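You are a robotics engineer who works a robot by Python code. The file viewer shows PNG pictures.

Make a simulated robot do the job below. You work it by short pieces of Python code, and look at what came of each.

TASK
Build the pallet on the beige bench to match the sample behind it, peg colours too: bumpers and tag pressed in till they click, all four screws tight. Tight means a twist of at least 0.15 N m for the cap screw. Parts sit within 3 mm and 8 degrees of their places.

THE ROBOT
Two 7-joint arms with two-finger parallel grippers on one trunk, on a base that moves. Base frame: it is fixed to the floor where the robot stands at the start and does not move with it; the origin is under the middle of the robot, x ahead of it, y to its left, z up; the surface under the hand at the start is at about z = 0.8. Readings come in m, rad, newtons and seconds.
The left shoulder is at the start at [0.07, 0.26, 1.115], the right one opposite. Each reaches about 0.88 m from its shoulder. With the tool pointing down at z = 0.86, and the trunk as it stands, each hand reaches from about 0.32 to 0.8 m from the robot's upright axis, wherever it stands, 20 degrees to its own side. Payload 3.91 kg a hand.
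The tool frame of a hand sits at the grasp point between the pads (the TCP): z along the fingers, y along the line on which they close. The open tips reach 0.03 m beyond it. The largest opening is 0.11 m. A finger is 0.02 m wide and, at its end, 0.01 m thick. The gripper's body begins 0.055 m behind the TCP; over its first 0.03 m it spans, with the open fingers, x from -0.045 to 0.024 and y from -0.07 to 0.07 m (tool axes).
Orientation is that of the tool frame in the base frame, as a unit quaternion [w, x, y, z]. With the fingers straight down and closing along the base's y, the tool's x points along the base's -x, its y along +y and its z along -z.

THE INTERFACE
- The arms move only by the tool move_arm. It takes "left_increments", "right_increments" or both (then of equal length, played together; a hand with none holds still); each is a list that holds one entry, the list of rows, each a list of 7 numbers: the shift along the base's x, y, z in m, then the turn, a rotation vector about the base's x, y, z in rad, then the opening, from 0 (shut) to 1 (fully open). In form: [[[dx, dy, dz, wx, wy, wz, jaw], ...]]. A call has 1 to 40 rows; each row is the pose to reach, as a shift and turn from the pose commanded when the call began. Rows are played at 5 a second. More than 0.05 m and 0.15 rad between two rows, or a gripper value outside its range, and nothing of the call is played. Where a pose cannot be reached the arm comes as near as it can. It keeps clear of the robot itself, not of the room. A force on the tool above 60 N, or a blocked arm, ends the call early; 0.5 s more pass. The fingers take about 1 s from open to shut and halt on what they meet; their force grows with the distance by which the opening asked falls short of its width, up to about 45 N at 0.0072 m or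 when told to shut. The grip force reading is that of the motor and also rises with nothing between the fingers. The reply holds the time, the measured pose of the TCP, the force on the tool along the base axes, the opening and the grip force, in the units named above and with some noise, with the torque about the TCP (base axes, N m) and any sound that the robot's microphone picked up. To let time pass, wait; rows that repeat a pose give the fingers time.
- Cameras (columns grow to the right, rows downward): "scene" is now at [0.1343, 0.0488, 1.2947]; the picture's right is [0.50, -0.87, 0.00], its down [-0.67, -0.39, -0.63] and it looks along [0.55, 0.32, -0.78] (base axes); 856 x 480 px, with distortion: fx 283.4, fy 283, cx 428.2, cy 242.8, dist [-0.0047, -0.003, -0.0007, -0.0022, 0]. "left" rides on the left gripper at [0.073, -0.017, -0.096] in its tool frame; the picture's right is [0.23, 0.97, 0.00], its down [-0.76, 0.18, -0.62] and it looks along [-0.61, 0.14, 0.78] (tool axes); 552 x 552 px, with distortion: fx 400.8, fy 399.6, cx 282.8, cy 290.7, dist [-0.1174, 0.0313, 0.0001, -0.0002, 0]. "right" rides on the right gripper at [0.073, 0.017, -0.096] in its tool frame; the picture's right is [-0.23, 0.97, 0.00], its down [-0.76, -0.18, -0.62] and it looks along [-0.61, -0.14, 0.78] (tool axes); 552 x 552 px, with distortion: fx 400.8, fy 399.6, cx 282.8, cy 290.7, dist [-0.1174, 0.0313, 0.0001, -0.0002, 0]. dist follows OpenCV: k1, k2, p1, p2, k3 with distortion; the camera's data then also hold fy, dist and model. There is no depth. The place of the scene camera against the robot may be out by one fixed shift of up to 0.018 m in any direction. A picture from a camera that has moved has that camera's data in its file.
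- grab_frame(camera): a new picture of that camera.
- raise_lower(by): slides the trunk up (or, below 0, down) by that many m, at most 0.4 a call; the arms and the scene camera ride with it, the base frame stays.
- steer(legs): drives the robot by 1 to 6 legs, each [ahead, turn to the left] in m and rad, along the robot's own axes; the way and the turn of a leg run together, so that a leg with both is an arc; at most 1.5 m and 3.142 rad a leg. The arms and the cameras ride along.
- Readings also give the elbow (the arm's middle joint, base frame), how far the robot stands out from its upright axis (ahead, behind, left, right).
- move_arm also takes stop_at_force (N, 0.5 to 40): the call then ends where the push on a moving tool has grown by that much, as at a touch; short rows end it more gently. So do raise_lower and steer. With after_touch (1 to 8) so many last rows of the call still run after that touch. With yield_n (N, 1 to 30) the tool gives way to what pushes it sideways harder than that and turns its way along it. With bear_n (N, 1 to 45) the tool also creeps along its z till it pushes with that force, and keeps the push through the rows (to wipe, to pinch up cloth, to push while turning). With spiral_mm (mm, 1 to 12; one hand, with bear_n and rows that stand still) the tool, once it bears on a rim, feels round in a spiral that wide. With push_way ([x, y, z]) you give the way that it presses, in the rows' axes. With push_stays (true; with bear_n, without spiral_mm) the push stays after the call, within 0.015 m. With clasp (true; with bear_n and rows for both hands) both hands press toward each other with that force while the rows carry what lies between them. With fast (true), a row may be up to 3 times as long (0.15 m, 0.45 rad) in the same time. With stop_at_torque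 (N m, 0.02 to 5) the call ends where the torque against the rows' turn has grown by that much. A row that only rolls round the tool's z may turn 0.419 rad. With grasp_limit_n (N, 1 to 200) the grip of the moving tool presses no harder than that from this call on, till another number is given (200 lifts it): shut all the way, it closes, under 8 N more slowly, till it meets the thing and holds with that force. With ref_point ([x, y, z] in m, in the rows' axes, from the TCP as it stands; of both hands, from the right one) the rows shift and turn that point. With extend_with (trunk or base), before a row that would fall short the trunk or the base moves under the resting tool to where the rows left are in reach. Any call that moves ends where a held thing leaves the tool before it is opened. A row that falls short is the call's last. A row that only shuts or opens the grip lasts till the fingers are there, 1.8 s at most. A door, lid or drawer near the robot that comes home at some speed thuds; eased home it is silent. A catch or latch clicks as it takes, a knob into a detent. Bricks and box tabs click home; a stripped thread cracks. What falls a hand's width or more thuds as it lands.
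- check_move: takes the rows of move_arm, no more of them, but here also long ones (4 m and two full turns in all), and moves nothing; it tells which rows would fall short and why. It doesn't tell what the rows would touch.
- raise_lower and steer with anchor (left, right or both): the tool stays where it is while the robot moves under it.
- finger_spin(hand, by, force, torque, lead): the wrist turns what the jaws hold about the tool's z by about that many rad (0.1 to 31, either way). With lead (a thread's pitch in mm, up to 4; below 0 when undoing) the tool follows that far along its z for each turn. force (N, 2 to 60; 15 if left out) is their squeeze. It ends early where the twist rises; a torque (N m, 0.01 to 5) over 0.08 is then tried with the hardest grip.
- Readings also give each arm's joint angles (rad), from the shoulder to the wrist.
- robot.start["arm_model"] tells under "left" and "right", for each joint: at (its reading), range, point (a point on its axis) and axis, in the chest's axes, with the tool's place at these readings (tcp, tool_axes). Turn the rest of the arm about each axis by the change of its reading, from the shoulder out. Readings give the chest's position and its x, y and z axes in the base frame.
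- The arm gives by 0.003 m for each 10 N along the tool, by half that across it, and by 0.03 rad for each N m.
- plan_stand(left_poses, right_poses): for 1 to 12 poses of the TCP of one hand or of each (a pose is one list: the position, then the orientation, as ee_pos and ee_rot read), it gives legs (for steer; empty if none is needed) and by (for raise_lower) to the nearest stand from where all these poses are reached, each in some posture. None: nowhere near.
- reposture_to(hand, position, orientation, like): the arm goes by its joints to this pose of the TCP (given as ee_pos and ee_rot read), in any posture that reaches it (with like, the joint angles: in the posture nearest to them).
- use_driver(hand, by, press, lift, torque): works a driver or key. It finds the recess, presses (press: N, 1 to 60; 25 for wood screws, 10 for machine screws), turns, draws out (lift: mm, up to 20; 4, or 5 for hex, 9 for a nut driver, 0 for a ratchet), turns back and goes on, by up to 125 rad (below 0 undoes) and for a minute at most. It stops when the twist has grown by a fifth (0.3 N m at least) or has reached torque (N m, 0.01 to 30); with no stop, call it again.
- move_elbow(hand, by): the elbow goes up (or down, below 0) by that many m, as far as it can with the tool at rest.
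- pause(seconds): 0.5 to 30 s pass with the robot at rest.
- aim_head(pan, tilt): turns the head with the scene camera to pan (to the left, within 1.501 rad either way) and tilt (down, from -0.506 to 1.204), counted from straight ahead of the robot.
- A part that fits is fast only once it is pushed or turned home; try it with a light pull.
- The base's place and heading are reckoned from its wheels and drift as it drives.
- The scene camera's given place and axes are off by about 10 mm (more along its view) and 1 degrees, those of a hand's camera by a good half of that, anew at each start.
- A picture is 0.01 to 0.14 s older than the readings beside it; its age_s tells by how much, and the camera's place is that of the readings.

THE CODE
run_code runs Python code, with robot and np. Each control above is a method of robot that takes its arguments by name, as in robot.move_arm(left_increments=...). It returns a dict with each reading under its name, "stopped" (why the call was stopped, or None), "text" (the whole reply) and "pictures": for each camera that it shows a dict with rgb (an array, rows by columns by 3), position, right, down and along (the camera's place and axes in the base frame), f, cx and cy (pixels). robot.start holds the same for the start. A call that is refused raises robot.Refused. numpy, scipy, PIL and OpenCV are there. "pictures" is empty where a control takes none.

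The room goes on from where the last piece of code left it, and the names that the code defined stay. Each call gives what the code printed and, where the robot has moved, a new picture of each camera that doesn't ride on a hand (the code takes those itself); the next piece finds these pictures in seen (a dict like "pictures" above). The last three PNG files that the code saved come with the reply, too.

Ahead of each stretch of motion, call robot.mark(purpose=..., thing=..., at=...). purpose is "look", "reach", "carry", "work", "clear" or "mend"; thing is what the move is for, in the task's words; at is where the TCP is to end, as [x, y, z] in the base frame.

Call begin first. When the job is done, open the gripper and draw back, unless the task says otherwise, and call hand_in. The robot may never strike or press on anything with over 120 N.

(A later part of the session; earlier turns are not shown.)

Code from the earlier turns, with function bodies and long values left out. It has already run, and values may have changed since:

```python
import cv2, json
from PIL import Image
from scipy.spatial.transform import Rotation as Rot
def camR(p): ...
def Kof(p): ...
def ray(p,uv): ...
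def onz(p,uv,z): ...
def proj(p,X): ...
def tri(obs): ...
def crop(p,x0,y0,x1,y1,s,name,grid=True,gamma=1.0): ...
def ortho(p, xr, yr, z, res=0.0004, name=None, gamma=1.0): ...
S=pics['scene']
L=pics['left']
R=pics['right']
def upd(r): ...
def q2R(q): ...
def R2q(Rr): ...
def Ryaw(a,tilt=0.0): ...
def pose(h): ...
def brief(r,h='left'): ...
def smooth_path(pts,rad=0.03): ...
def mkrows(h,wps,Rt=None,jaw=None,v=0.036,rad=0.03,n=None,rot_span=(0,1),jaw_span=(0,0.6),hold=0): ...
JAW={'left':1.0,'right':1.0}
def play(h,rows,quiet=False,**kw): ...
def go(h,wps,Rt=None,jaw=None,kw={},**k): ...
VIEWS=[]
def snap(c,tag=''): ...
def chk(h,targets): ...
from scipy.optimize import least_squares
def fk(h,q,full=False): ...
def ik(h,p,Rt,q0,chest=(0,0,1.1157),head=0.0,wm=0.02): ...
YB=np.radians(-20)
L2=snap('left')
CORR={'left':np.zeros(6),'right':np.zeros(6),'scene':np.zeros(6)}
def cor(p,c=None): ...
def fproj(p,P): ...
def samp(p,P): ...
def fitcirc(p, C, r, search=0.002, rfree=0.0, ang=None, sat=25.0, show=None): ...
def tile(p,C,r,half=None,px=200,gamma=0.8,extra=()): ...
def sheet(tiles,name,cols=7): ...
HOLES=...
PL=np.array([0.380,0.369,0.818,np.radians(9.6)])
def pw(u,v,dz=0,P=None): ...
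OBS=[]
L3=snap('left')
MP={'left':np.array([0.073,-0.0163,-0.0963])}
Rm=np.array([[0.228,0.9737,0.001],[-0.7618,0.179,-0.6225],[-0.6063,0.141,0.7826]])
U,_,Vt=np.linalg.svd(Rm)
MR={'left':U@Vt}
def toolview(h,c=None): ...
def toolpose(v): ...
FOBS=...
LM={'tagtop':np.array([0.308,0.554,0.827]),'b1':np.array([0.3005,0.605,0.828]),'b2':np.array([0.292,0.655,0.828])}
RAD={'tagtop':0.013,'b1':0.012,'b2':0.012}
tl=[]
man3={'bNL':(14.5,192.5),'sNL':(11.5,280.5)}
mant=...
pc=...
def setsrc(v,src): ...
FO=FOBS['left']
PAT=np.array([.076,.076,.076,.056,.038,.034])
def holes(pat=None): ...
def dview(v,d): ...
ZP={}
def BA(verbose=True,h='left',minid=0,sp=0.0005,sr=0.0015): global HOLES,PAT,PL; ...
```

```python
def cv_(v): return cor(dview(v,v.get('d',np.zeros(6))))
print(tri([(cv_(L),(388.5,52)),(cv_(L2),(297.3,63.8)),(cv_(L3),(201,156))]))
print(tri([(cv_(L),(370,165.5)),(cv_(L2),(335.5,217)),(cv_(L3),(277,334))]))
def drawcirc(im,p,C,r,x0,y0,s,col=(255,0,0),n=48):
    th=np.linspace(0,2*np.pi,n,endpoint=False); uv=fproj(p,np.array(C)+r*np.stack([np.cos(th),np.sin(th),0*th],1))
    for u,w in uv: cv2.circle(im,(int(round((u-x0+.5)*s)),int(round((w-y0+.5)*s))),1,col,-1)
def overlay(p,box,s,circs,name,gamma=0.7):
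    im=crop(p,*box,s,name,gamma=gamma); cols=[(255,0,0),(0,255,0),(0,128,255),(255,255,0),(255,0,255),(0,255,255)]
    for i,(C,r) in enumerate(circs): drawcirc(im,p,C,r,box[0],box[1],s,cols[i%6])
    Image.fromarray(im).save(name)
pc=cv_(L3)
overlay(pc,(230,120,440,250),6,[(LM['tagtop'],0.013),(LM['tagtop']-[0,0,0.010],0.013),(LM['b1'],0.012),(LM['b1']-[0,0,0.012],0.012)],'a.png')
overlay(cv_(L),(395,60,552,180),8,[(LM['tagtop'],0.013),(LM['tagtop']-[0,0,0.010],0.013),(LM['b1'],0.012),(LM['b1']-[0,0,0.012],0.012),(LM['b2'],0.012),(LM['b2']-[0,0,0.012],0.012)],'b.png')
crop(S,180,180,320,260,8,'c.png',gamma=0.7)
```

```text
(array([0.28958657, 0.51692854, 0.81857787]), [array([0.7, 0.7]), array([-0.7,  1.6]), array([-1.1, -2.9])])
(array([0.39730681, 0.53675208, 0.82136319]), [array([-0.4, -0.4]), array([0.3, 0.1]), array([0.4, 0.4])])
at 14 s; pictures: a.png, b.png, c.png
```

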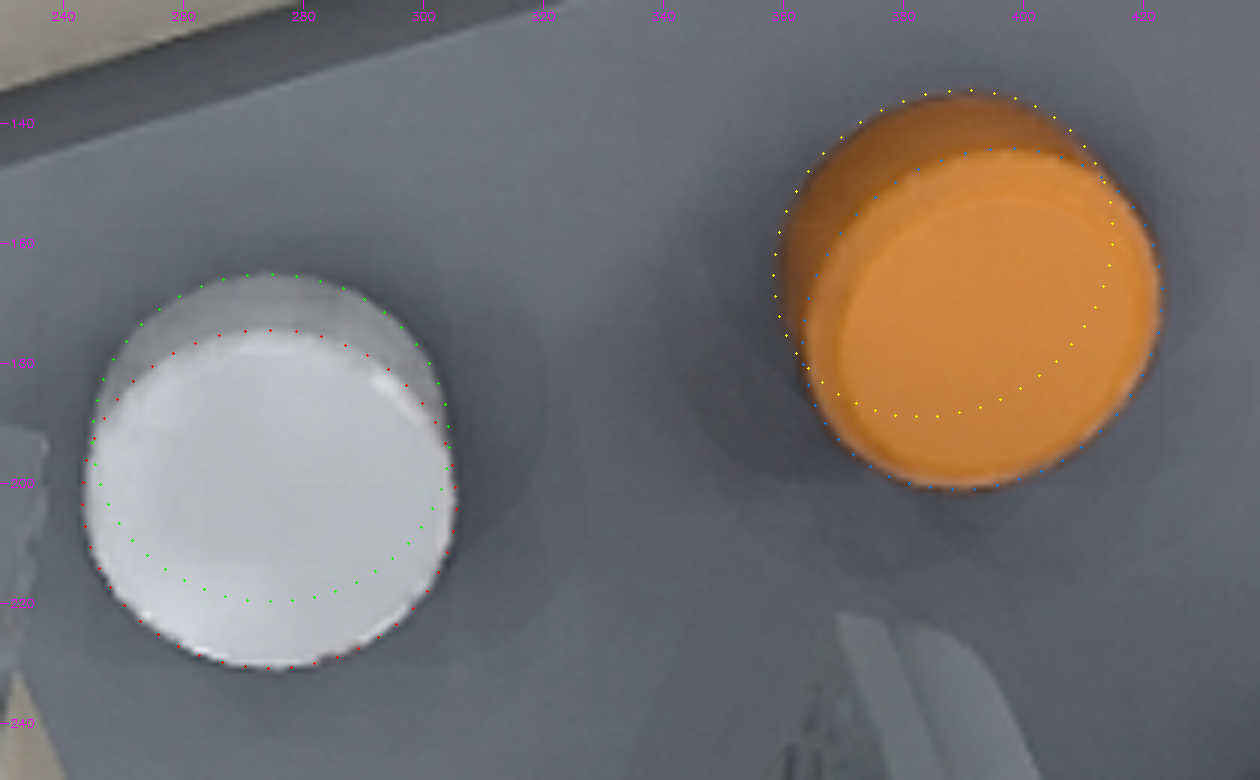

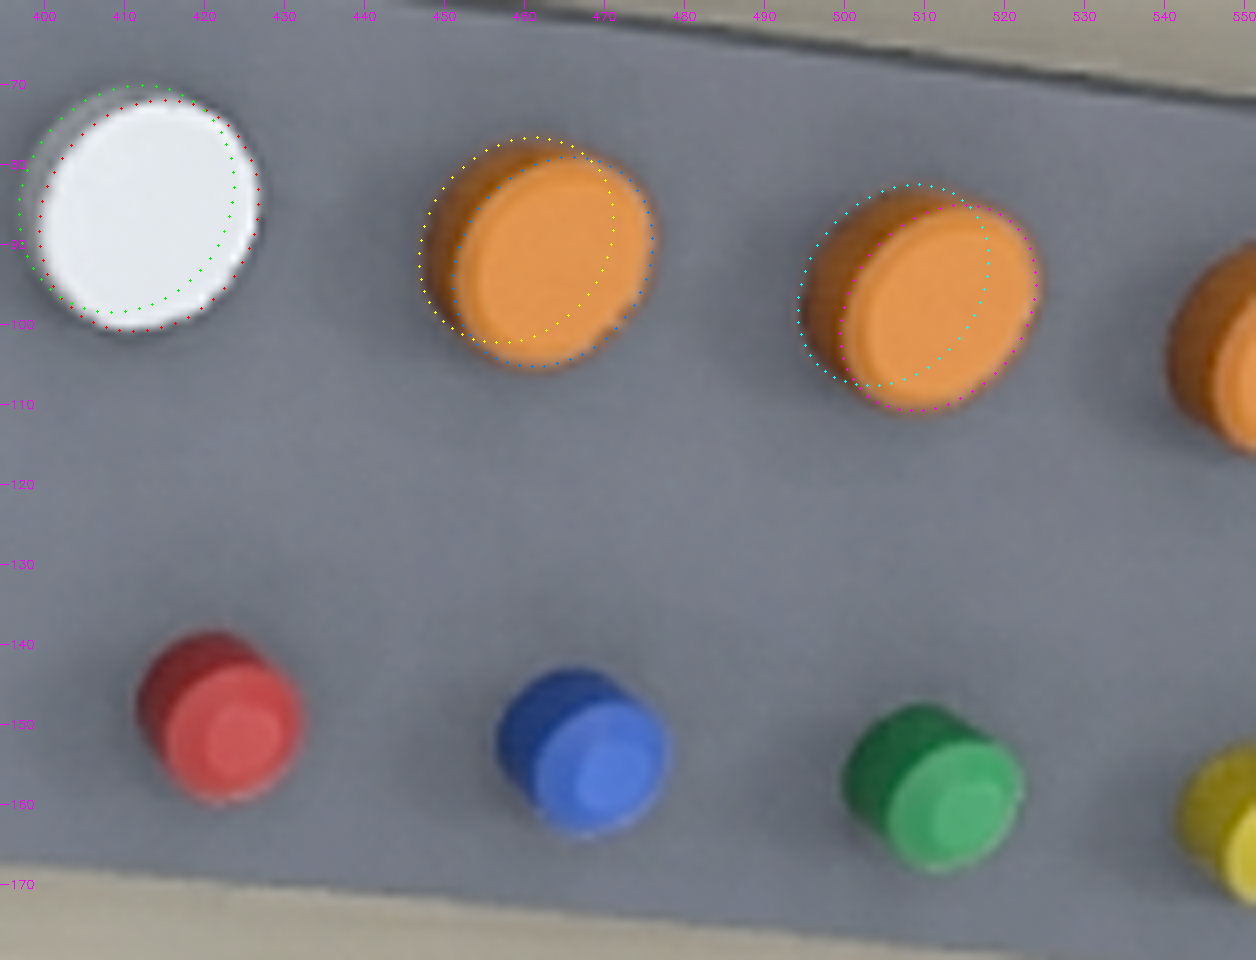

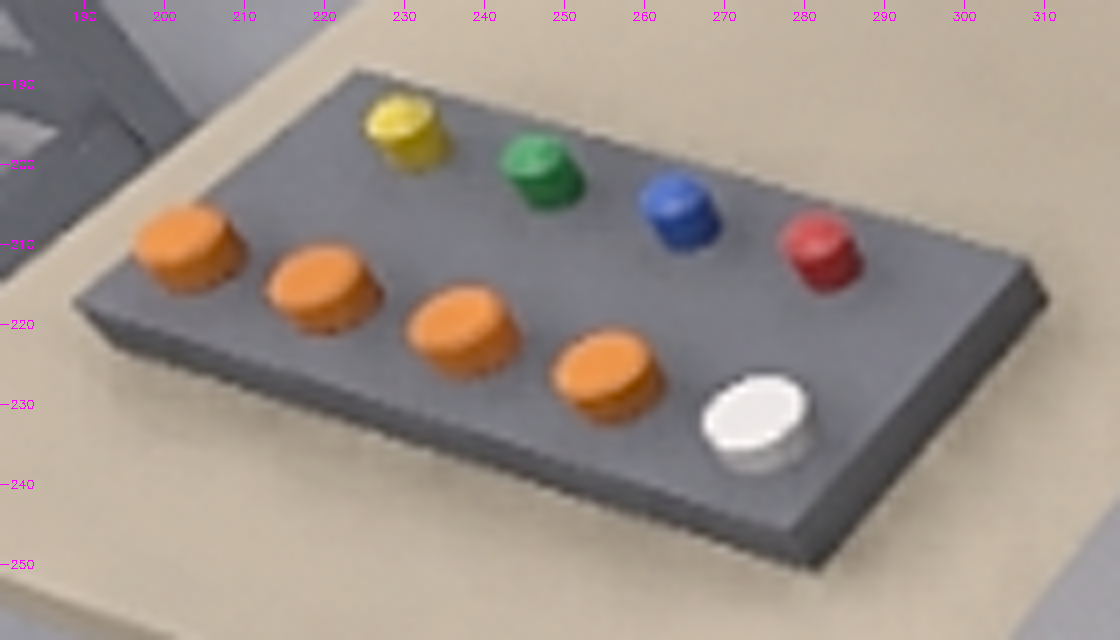

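```python
robot.mark(purpose='reach',thing='tag',at=[0.3103,0.5461,0.854])
r=go('left',[(0.3103,0.5461,0.872),(0.3103,0.5461,0.854)],Ryaw(YB),n=5,rad=0.012,kw=dict(stop_at_force=5))
def snapc(h='left'):
    v=snap(h); v['raw']={k:np.array(v[k]) for k in ('position','right','down','along')}; setsrc(v,'ee'); return v
def intool(v,z,r,c0=(0,0),ang=None,search=0.003,rfree=0.0,name=None):
    # circle fit in a frame that is the tool frame turned so that z is up: x'=-x, y'=y, z'=-z
    tv=toolview(v['cam']); F=np.diag([-1.,1,-1]); q=dict(v); q.pop('fimg',None)
    q['position']=F@tv['position']; q['right'],q['down'],q['along']=camR(tv)@F
    C,rf,s=fitcirc(q,[c0[0],c0[1],z],r,search=search,ang=ang,rfree=rfree)
    return C,rf,s,q
L4=snapc(); zt=LM['tagtop'][2]-L4['tcp'][2]
C,rf,s,q=intool(L4,zt,0.013,rfree=0.0003); print(zt,C,rf,s)
overlay(q,(200,140,420,320),5,[(C,rf),(C-[0,0,0.01],rf)],'a.png')
```

```text
left t 16.6 pos [0.3093, 0.5451, 0.8541] ypr [-20.15  -0.27   0.19] F [1.2, 0.2, 0.2] T [0.0, -0.03, 0.0] gap 0.044 gf 0.0 | stopped: None ["left joints allow a turn about the tool's z of: [4.538, -1.396]"]
-0.022002525598431855 [ 3.40045152e-05  1.38606004e-03 -2.20025256e-02] 0.012853713909308439 0.668921172618866
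at 17 s; pictures: scene, a.png
```

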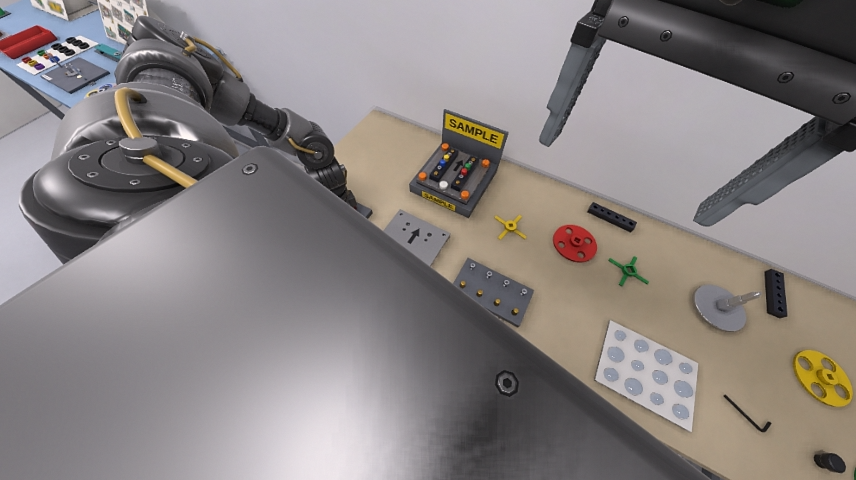

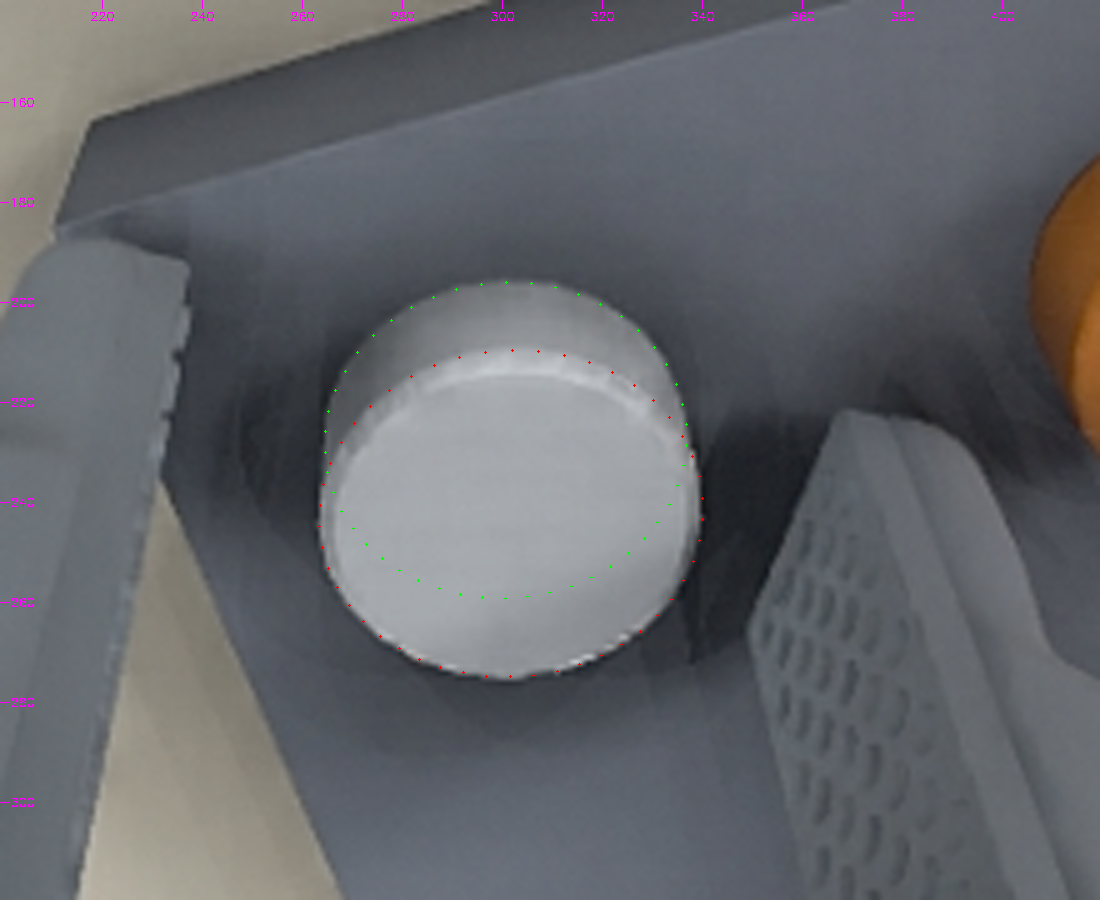

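```python
def t2w(v,d):  # offset in the z-up tool frame -> base
    return v['Rt'].apply(np.array([-d[0],d[1],-d[2] if len(d)>2 else 0.0]))
d=t2w(L4,(0.0008,0.0016,0))+[0,0,-0.001]
rows=[[*map(float,d),0,0,0,j] for j in (0.34,0.28,0.0,0.0)]
r=play('left',rows)
L5=snapc()
C,rf,s,q=intool(L5,0.8308-L5['tcp'][2],0.013,rfree=0.0003); print(C,rf,s)
overlay(q,(200,140,420,320),5,[(C,rf),(C-[0,0,0.01],rf)],'a.png')
```

```text
left t 18.0 pos [0.3115, 0.5468, 0.8527] ypr [-19.81   0.13  -0.09] F [0.3, -0.3, 1.0] T [0.0, 0.0, 0.02] gap 0.024 gf 45.0 | stopped: None ["left joints allow a turn about the tool's z of: [4.538, -1.396]"]
[-0.00057911 -0.00033441 -0.0219    ] 0.013025648118764667 0.4318348467350006
at 18 s; pictures: scene, a.png
```

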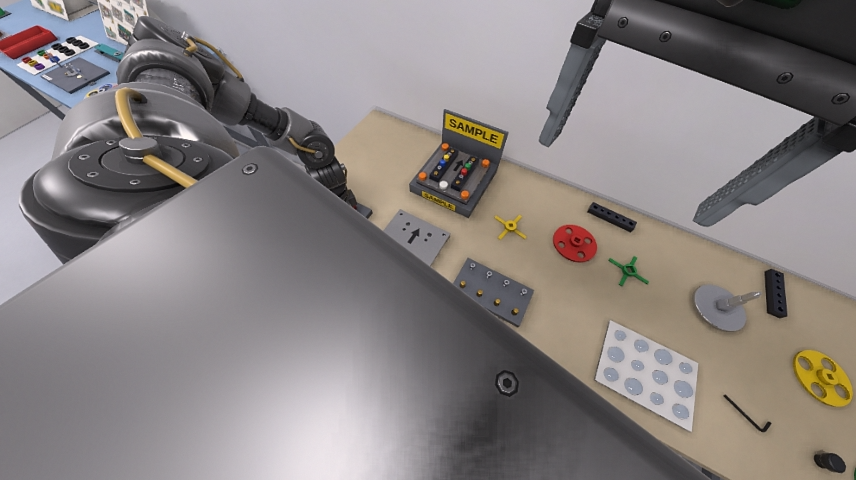

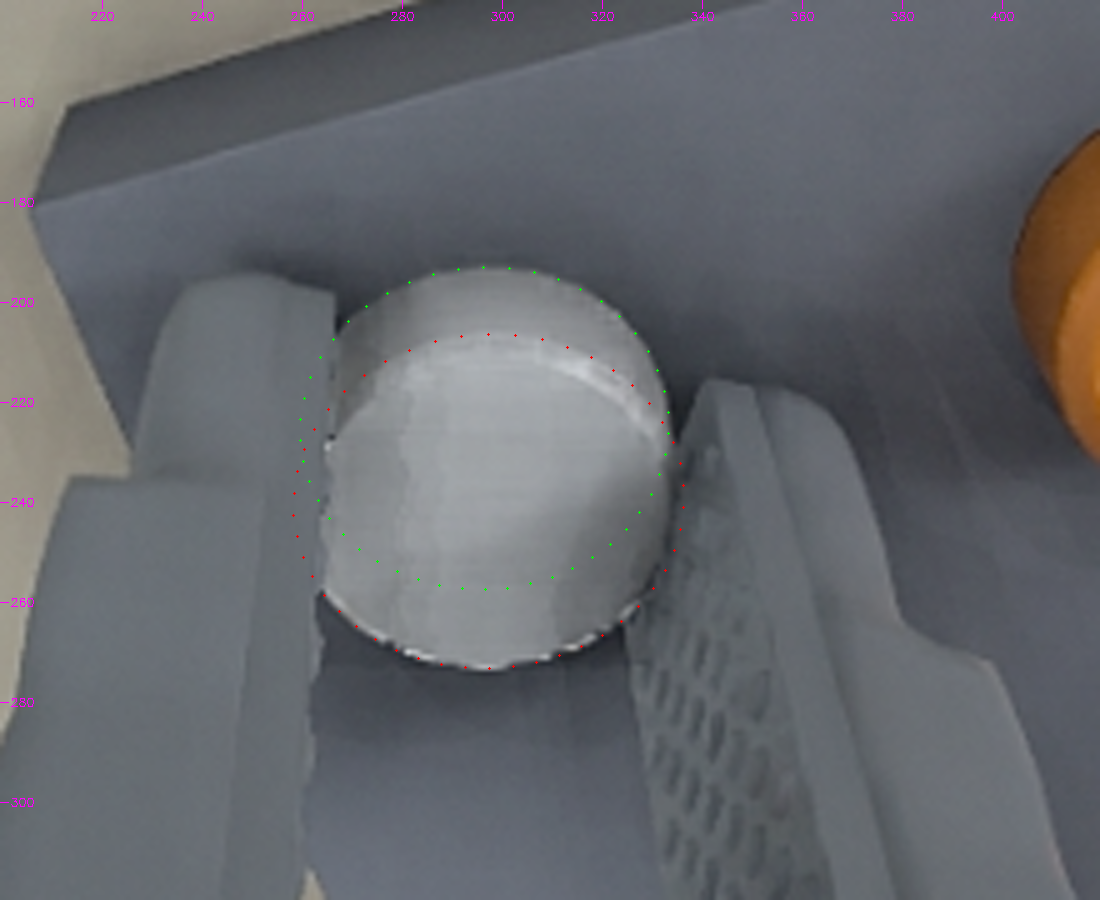

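```python
FOBS['left']+= [(0.024,1,-1,(266.6,198.0)),(0.024,1,1,(340.6,215.2))]
T=pw(*HOLES['tag'][:2]); print(T)
robot.mark(purpose='carry',thing='tag',at=[float(T[0]),float(T[1]),0.85])
p0,_=pose('left')
r=go('left',[p0+[0,0,0.04],(T[0],T[1],0.893),(T[0],T[1],0.874)],Ryaw(YB),rad=[0.018,0.015])
L6=snapc(); crop(L6,0,0,552,552,2,'l.png')
```

```text
[0.30935575 0.35393721 0.81874411]
left t 20.4 pos [0.3088, 0.3533, 0.8736] ypr [-19.81   0.02  -0.11] F [0.6, -0.2, -0.4] T [-0.02, -0.01, 0.0] gap 0.024 gf 45.3 | stopped: None ["left joints allow a turn about the tool's z of: [5.236, -0.873]"]
at 20 s; pictures: scene, l.png
```

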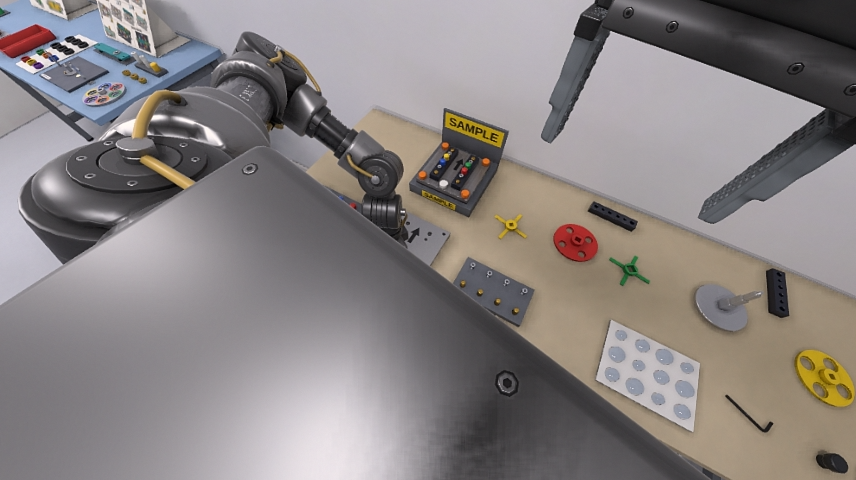

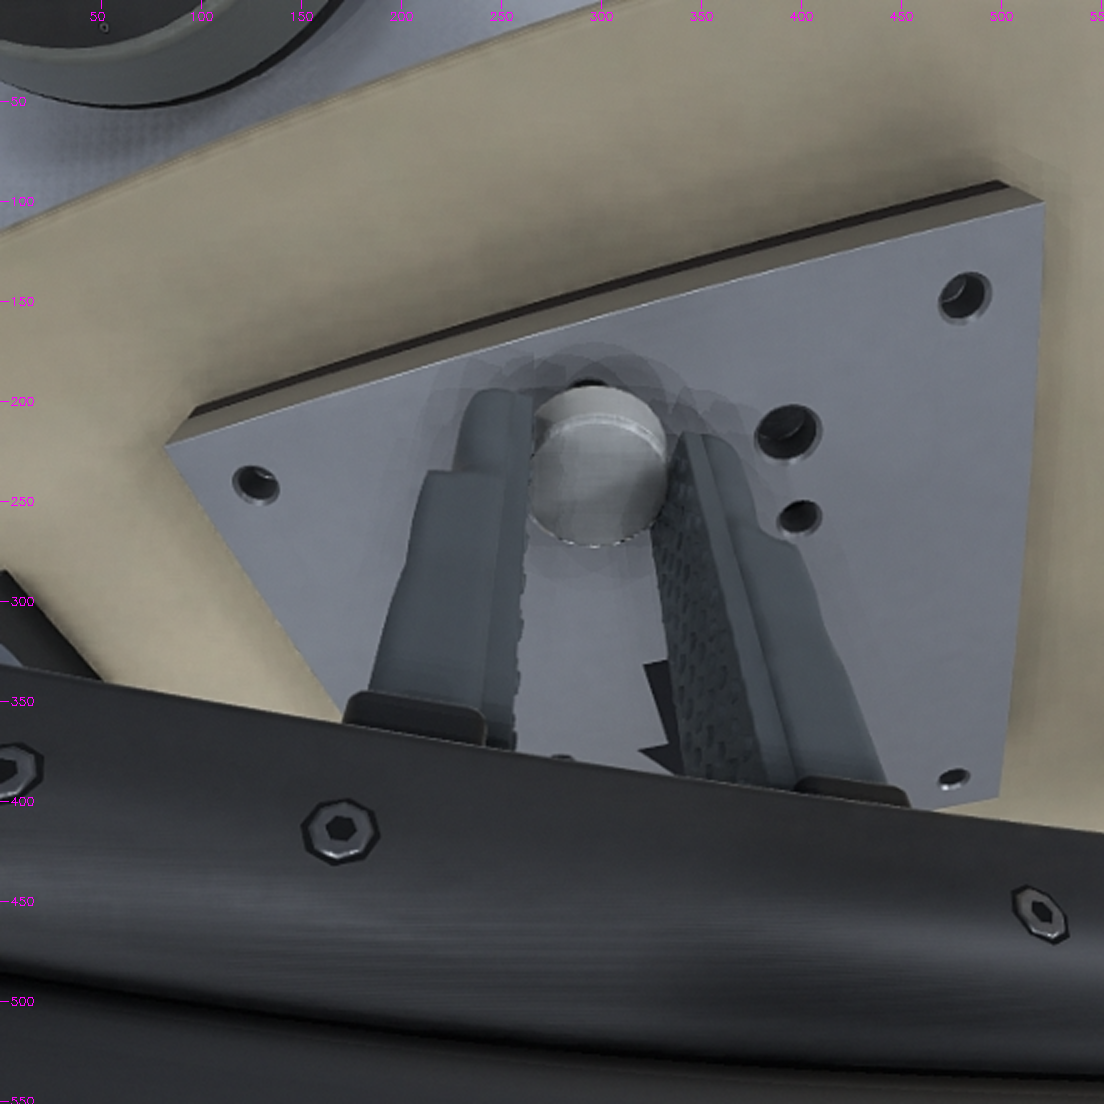

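```python
def fitholes(v,names,search=0.002,add=True,name='a.png',dr=0.0004):
    pc=cv_(v); tl=[]; out={}
    for k in names:
        C0=pw(*HOLES[k][:2]); C,rf,s=fitcirc(pc,C0,HOLES[k][2]+dr,search=search,sat=10.)
        tl.append(tile(pc,C,rf,half=0.011)); out[k]=C
        print(k,np.round((C-C0)[:2]*1e3,2),round(s,2),end='; ')
        if add:
            OBS[:]=[o for o in OBS if not(o[0]==v['id'] and o[1]==k)]; OBS.append((v['id'],k,fproj(pc,C)))
    print(); sheet(tl,name,6); return out
o=fitholes(L6,['bNL','bNR','dNL','sNL','bFL'])
```

```text
bNL [-0.56 -1.27] 0.76; bNR [-0.33 -1.4 ] 0.8; dNL [-0.6  -1.27] 0.69; sNL [-0.47 -1.24] 0.7; bFL [-0.72 -1.01] 0.77;
at 20 s; pictures: a.png
```

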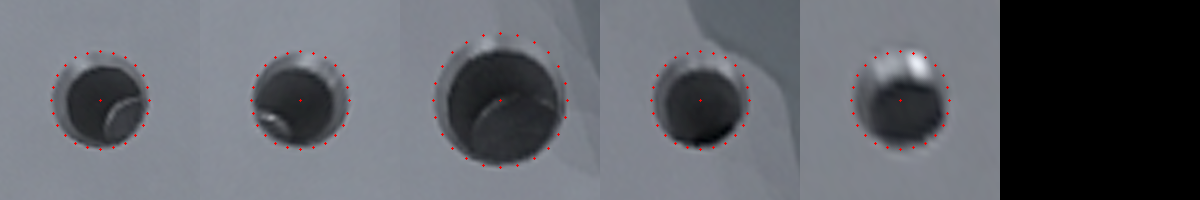

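```python
OBS[:]=[o for o in OBS if not(o[0]==L3['id'] and o[1] in ('bNL','sNL'))]
_=fitholes(L3,['bNL','sNL'],name='b.png')
C,rf,s,q=intool(L4,0.8308-L4['tcp'][2],0.013); OBS.append((L4['id'],'tagtop',fproj(q,C)))
x=BA()
def hole_in_view(v,k,o):
    # plate point k as this view sees it: global model plus the mean offset of the fitted holes (weighted by nearness)
    X=pw(*HOLES[k][:2]) if isinstance(k,str) else pw(*k); pc=cor(v); w=[];d=[]
    for i,n,uv in OBS:
        if i==v['id'] and n in HOLES:
            C0=pw(*HOLES[n][:2]); d.append(onz(pc,uv,PL[2])-C0); w.append(1/(np.linalg.norm(C0-X)+0.03)**2)
    d=np.average(d,0,weights=w); return X+d,d
Hv,d=hole_in_view(L6,'tag',o); print(Hv,d)
C,rf,s,q=intool(L6,-0.0219,0.013,search=0.0015); print(C,rf,s)
overlay(q,(200,140,420,320),5,[(C,rf),(C-[0,0,0.01],rf)],'a.png')
held=L6['tcp']+t2w(L6,C); print('held',held,'need',Hv-held)
```

```text
bNL [ 0.49 -0.94] 0.77; sNL [ 0.68 -1.05] 0.79; 
corr mm [-6.38  0.91  4.91] deg [-0.02  0.37 -0.27] sd [0.34 0.32 0.54] [0.12 0.13 0.09]
plate [0.3826 0.3663 0.8189] 10.06 sd [0.63 0.49 0.8 ] pat,w,go [0.0763 0.0749 0.0747 0.0558 0.0379 0.0339 0.0098 0.0009]
b1 [0.3017 0.5952 0.8323] [0.71 0.58 1.62]
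b2 [0.2928 0.6438 0.8332] [0.78 1.14 2.07]
tagtop [0.3104 0.5461 0.831 ] [0.63 0.34 1.19]
rms px 0.1110805358320666 finger res [[-0.0, -0.1], [0.1, 0.8], [0.1, 0.3], [-0.1, 0.4], [-0.4, 0.1], [-0.4, -0.2], [0.3, -1.6], [0.2, 0.3], [0.1, -0.5]]
[]
view 1 [ 0.02 -0.29 -0.07] [-0.05  0.01  0.01]
view 5 [0.2  0.38 1.3 ] [ 0.01 -0.03  0.01]
view 6 [-0.34 -0.28 -1.  ] [ 0.03  0.01 -0.03]
view 7 [-0.16 -0.31 -0.09] [-0.  0. -0.]
view 9 [0.27 0.57 0.08] [ 0.03 -0.01 -0.02]
[0.30870822 0.35262455 0.81886763] [-0.0003664 -0.000645   0.       ]
[-8.66999255e-04  1.70732374e-05 -2.19000000e-02] 0.013 0.2976510524749756
held [0.30798256 0.35356674 0.85169971] need [ 0.00072566 -0.00094219 -0.03283208]
at 20 s; pictures: b.png, a.png
```

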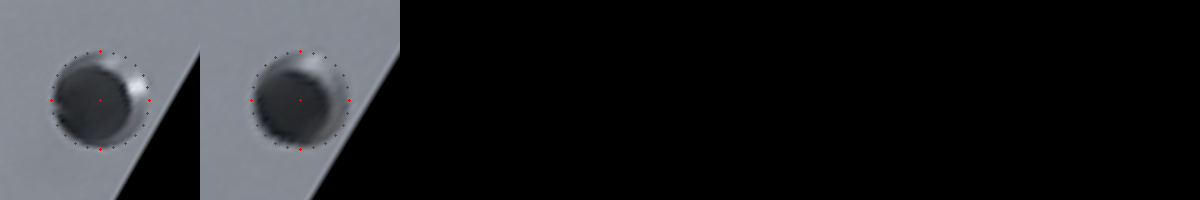

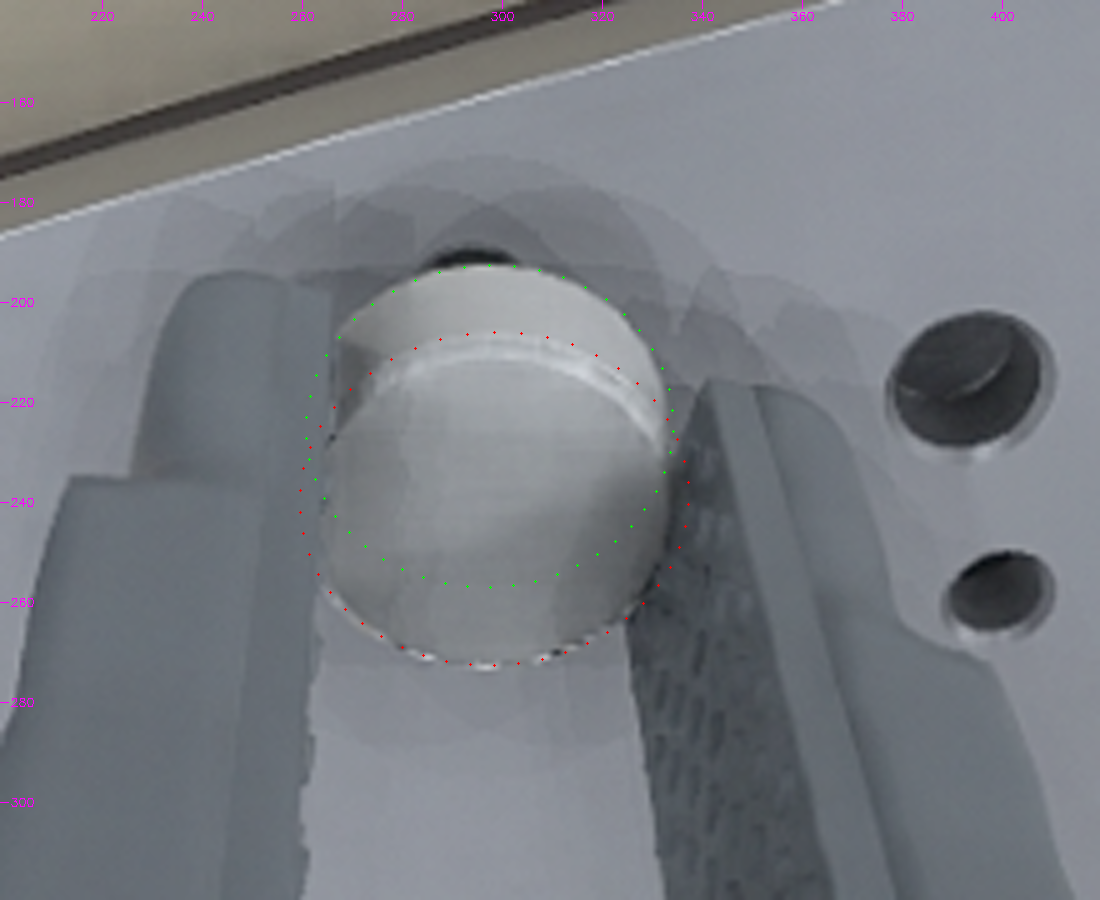

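```python
d=Hv-held
rows=[[float(d[0]),float(d[1]),-z,0,0,0,0] for z in (0.005,0.009,0.012,0.015,0.018,0.021,0.024)]
r=play('left',rows,stop_at_force=6)
L7=snapc(); crop(L7,180,120,440,340,4,'a.png',gamma=0.7)
```

```text
left t 22.5 pos [0.3114, 0.3529, 0.853] ypr [-19.81   0.15  -0.21] F [-1.0, 1.1, -2.4] T [-0.05, 0.03, -0.03] gap 0.024 gf 44.8 | stopped: stopped in row 7 (left hand): the force on the tool changed by as much as was asked; the commanded pose now lies on the row's line, as far along as the tool got ["left joints allow a turn about the tool's z of: [5.236, -0.873]", 'heard: snap', "stopped in row 7 (left hand): the force on the tool changed by as much as was asked; the commanded pose now lies on the row's line, as far along as the tool got"]
at 23 s; pictures: scene, a.png
```

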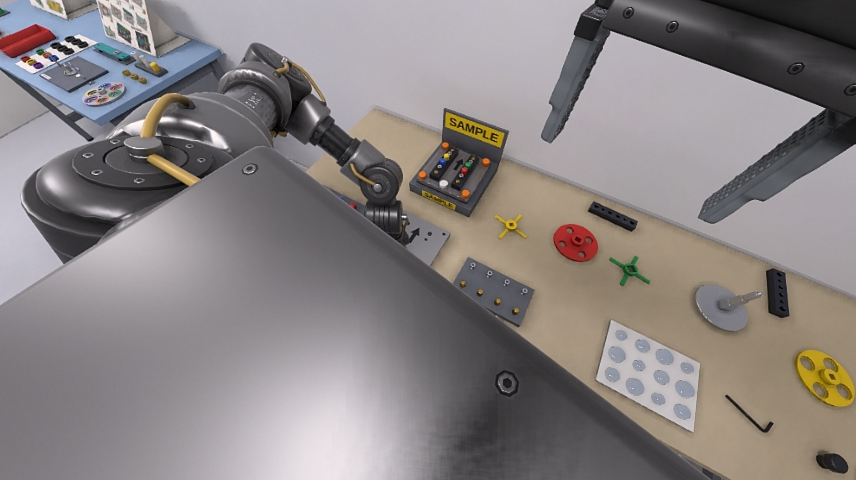

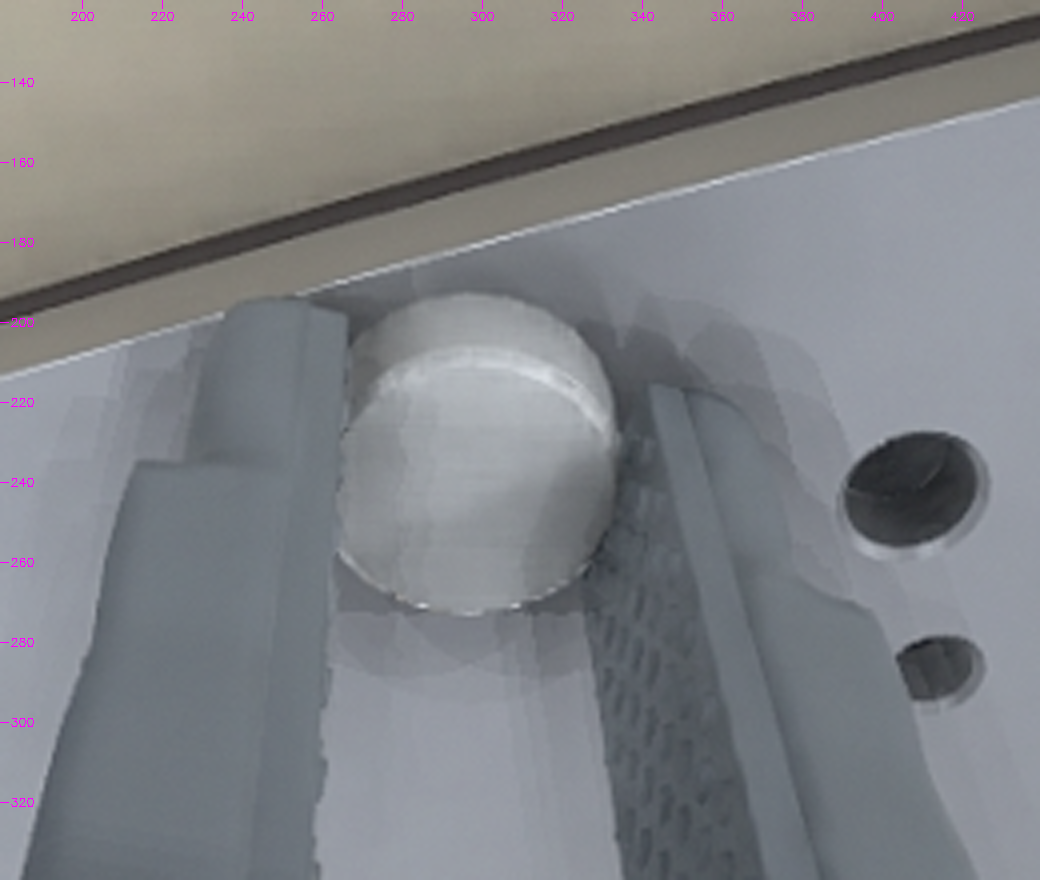

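```python
robot.mark(purpose='work',thing='tag',at=[0.3087,0.3526,0.851])
r=play('left',[[0,0,-z,0,0,0,0] for z in (0.002,0.0045,0.0045,0.0045)])
L8=snapc()
r=play('left',[[0,0,z,0,0,0,0] for z in (0.003,0.0046,0.0046,0.0046)])
L9=snapc()
o=fitholes(L8,['bNL','bNR','dNL'],search=0.003); o=fitholes(L9,['bNL','bNR','dNL'],search=0.003,add=False,name='b.png')
```

```text
left t 23.4 pos [0.3114, 0.3529, 0.853] ypr [-19.81   0.13  -0.09] F [-2.2, 3.1, 10.4] T [-0.02, 0.1, -0.01] gap 0.024 gf 45.5 | stopped: None ["left joints allow a turn about the tool's z of: [5.236, -0.873]"]
left t 24.3 pos [0.3114, 0.3529, 0.853] ypr [-19.81   0.13  -0.09] F [-1.6, 1.5, -3.2] T [-0.03, 0.03, -0.02] gap 0.024 gf 44.5 | stopped: None ["left joints allow a turn about the tool's z of: [5.236, -0.873]"]
bNL [2.22 0.14] 0.75; bNR [ 2.72 -0.93] 0.78; dNL [ 2.44 -0.11] 0.71; 
bNL [2.22 0.15] 0.76; bNR [ 2.65 -0.96] 0.79; dNL [ 2.41 -0.09] 0.72;
at 24 s; pictures: scene, a.png, b.png
```

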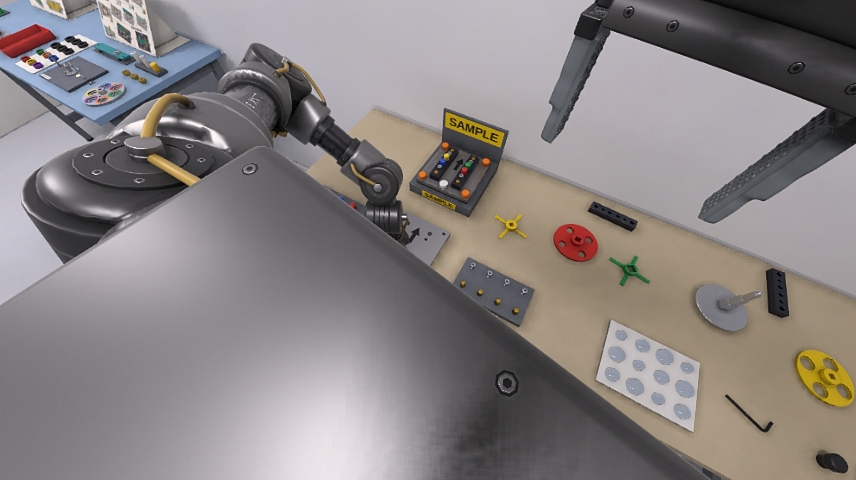

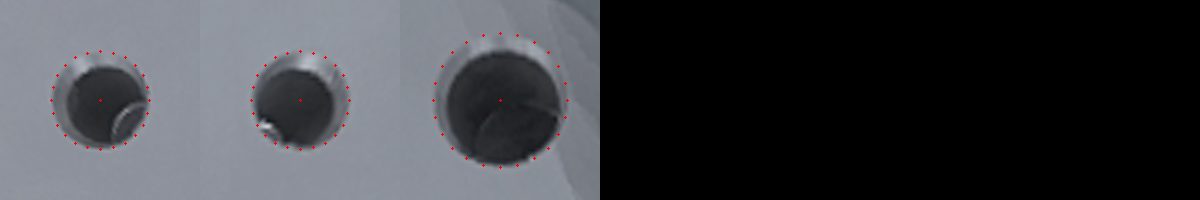

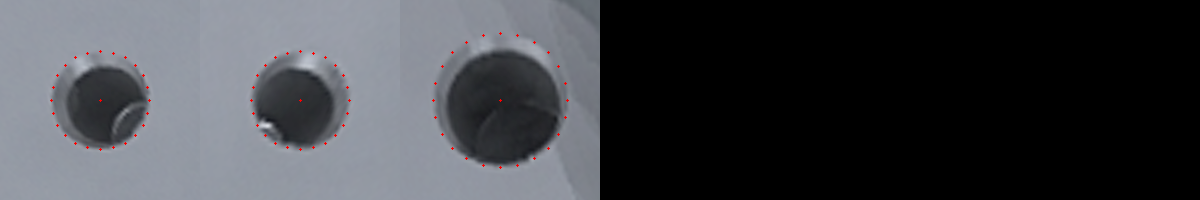

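```python
for v in VIEWS:
    if v['cam']=='left':
        a,b=toolpose({**v,**v['raw']}); print(v['id'],np.round(v['tcp'],4),'cam-ee mm',np.round((a-v['tcp'])*1e3,2),'deg',np.round(np.degrees((b*v['Rt'].inv()).as_rotvec()),2))
for src in ('cam','ee'):
    for v in VIEWS:
        if v['cam']=='left': setsrc(v,src)
    print(src); x=BA(sp=0.001)
```

```text
1 [0.335  0.4305 1.1408] cam-ee mm [ 1.12 -0.13  0.24] deg [-0.05 -0.02  0.05]
4 [0.3351 0.4305 1.1409] cam-ee mm [ 1.11 -0.05  0.13] deg [-0.06 -0.01  0.04]
5 [0.3209 0.5096 0.9988] cam-ee mm [-0.34  1.65  0.38] deg [ 0.13 -0.09 -0.04]
6 [0.307  0.5551 0.8925] cam-ee mm [-0.4  -0.2  -0.45] deg [ 0.01  0.05 -0.06]
7 [0.3093 0.5451 0.8541] cam-ee mm [0.1  1.3  0.49] deg [ 0.02 -0.06  0.  ]
8 [0.3115 0.5468 0.8527] cam-ee mm [-0.65  0.54  0.54] deg [ 0.17 -0.17 -0.14]
9 [0.3088 0.3533 0.8736] cam-ee mm [-0.07  0.93  1.49] deg [ 0.11 -0.17 -0.12]
10 [0.3114 0.3529 0.853 ] cam-ee mm [-0.64  1.2   0.17] deg [ 0.11 -0.19 -0.11]
11 [0.3114 0.3529 0.853 ] cam-ee mm [-0.67  1.17  0.12] deg [ 0.06 -0.22 -0.13]
12 [0.3114 0.3529 0.853 ] cam-ee mm [-0.64  1.22  0.17] deg [ 0.03 -0.18 -0.13]
cam
corr mm [-6.33  1.    5.02] deg [ 0.01  0.36 -0.34] sd [0.39 0.36 0.54] [0.14 0.15 0.1 ]
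plate [0.383  0.3672 0.8196] 10.08 sd [0.82 0.6  0.99] pat,w,go [0.0763 0.0748 0.0746 0.0558 0.0379 0.0339 0.0098 0.0009]
b1 [0.302  0.5958 0.8328] [0.83 0.82 1.74]
b2 [0.2931 0.6445 0.8335] [0.89 1.36 2.18]
tagtop [0.3107 0.5468 0.8313] [0.77 0.58 1.37]
rms px 0.09118387699692602 finger res [[-0.0, -0.3], [0.1, 0.5], [0.2, 0.5], [-0.1, 0.5], [-0.3, 0.1], [-0.4, -0.1], [0.3, -1.6], [0.3, 0.3], [0.0, -0.4]]
[]
view 1 [-0.6   0.65 -0.  ] [ 0.03  0.03 -0.04]
view 5 [ 0.67 -0.72  1.61] [-0.04 -0.03  0.03]
view 6 [ 0.37  0.57 -0.12] [ 0.01 -0.01  0.01]
view 7 [-0.11 -1.   -0.06] [-0.  0. -0.]
view 9 [ 0.61  0.44 -0.77] [-0.01  0.01  0.02]
view 11 [-0.99 -0.02 -0.36] [ 0.    0.   -0.01]
ee
corr mm [-6.51  0.84  4.95] deg [-0.05  0.43 -0.32] sd [0.39 0.36 0.54] [0.14 0.15 0.1 ]
plate [0.3831 0.3664 0.8192] 10.16 sd [0.82 0.61 1.  ] pat,w,go [0.0763 0.0748 0.0747 0.0558 0.0379 0.0339 0.0098 0.0009]
b1 [0.3018 0.5951 0.8323] [0.83 0.79 1.74]
b2 [0.293  0.6439 0.833 ] [0.89 1.33 2.17]
tagtop [0.3107 0.5461 0.8309] [0.77 0.55 1.37]
rms px 0.09647477616199084 finger res [[-0.0, -0.3], [0.1, 0.6], [0.1, 0.4], [-0.2, 0.5], [-0.3, 0.1], [-0.4, -0.1], [0.3, -1.6], [0.3, 0.3], [0.1, -0.4]]
[]
view 1 [ 0.24 -0.54 -0.1 ] [-0.03  0.    0.03]
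view 5 [0.42 0.35 1.59] [-0.   -0.01  0.02]
view 6 [-0.23 -0.36 -0.87] [ 0.01  0.   -0.  ]
view 7 [-0.02 -0.42 -0.01] [-0.  0. -0.]
view 9 [0.8  0.62 0.28] [ 0.01 -0.01 -0.01]
view 11 [-1.39  0.35 -0.65] [ 0.02  0.01 -0.03]
at 24 s; pictures: none, as the robot has not moved
```

```python
def leave_to(wps,Rt,jaw_open,jaw_end=None,lift=0.035,h='left',v=0.036,pre=2,**k):
    # open the fingers, rise and flow on to the waypoints in one call
    p0,_=pose(h); JAW[h]=jaw_open
    rows=mkrows(h,[p0+[0,0,lift]]+list(wps),Rt,jaw_end,rad=0.016,v=v,rot_span=(0.12,0.95),jaw_span=(0.3,0.8),**k)
    return play(h,[[0,0,0,0,0,0,jaw_open]]*pre+rows)
robot.mark(purpose='reach',thing='bumper',at=[0.3018,0.5951,0.854])
r=leave_to([(0.3018,0.5951,0.887),(0.3018,0.5951,0.873)],Ryaw(YB),0.37,pre=1)
def see_top(v,X,r,search=0.003,rfree=0.0003,name='a.png',ang=None):
    pc=cor(v); C,rf,s=fitcirc(pc,X,r,search=search,rfree=rfree,ang=ang)
    uv=fproj(pc,C); u,w=int(uv[0]),int(uv[1]); box=(max(0,u-110),max(0,w-90),min(552,u+110),min(552,w+90))
    overlay(pc,box,4,[(C,rf)],name); print('top',np.round(C,4),'r',round(rf,5),'score',round(s,2),'from tcp mm',np.round((C-v['tcp'])*1e3,2)); return C,rf
v=snapc(); C,rf=see_top(v,[0.3018,0.5951,0.8325],0.012)
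crop(v,0,0,552,552,2,'l.png')
```

```text
left t 27.7 pos [0.3019, 0.5945, 0.8722] ypr [-19.81  -0.27   0.19] F [-0.2, -0.6, -0.5] T [-0.01, -0.06, 0.03] gap 0.0403 gf 0.0 | stopped: None ["left joints allow a turn about the tool's z of: [4.538, -1.571]"]
top [0.3031 0.5948 0.8325] r 0.01195 score 0.48 from tcp mm [  1.18   0.25 -39.7 ]
at 28 s; pictures: scene, a.png, l.png
```

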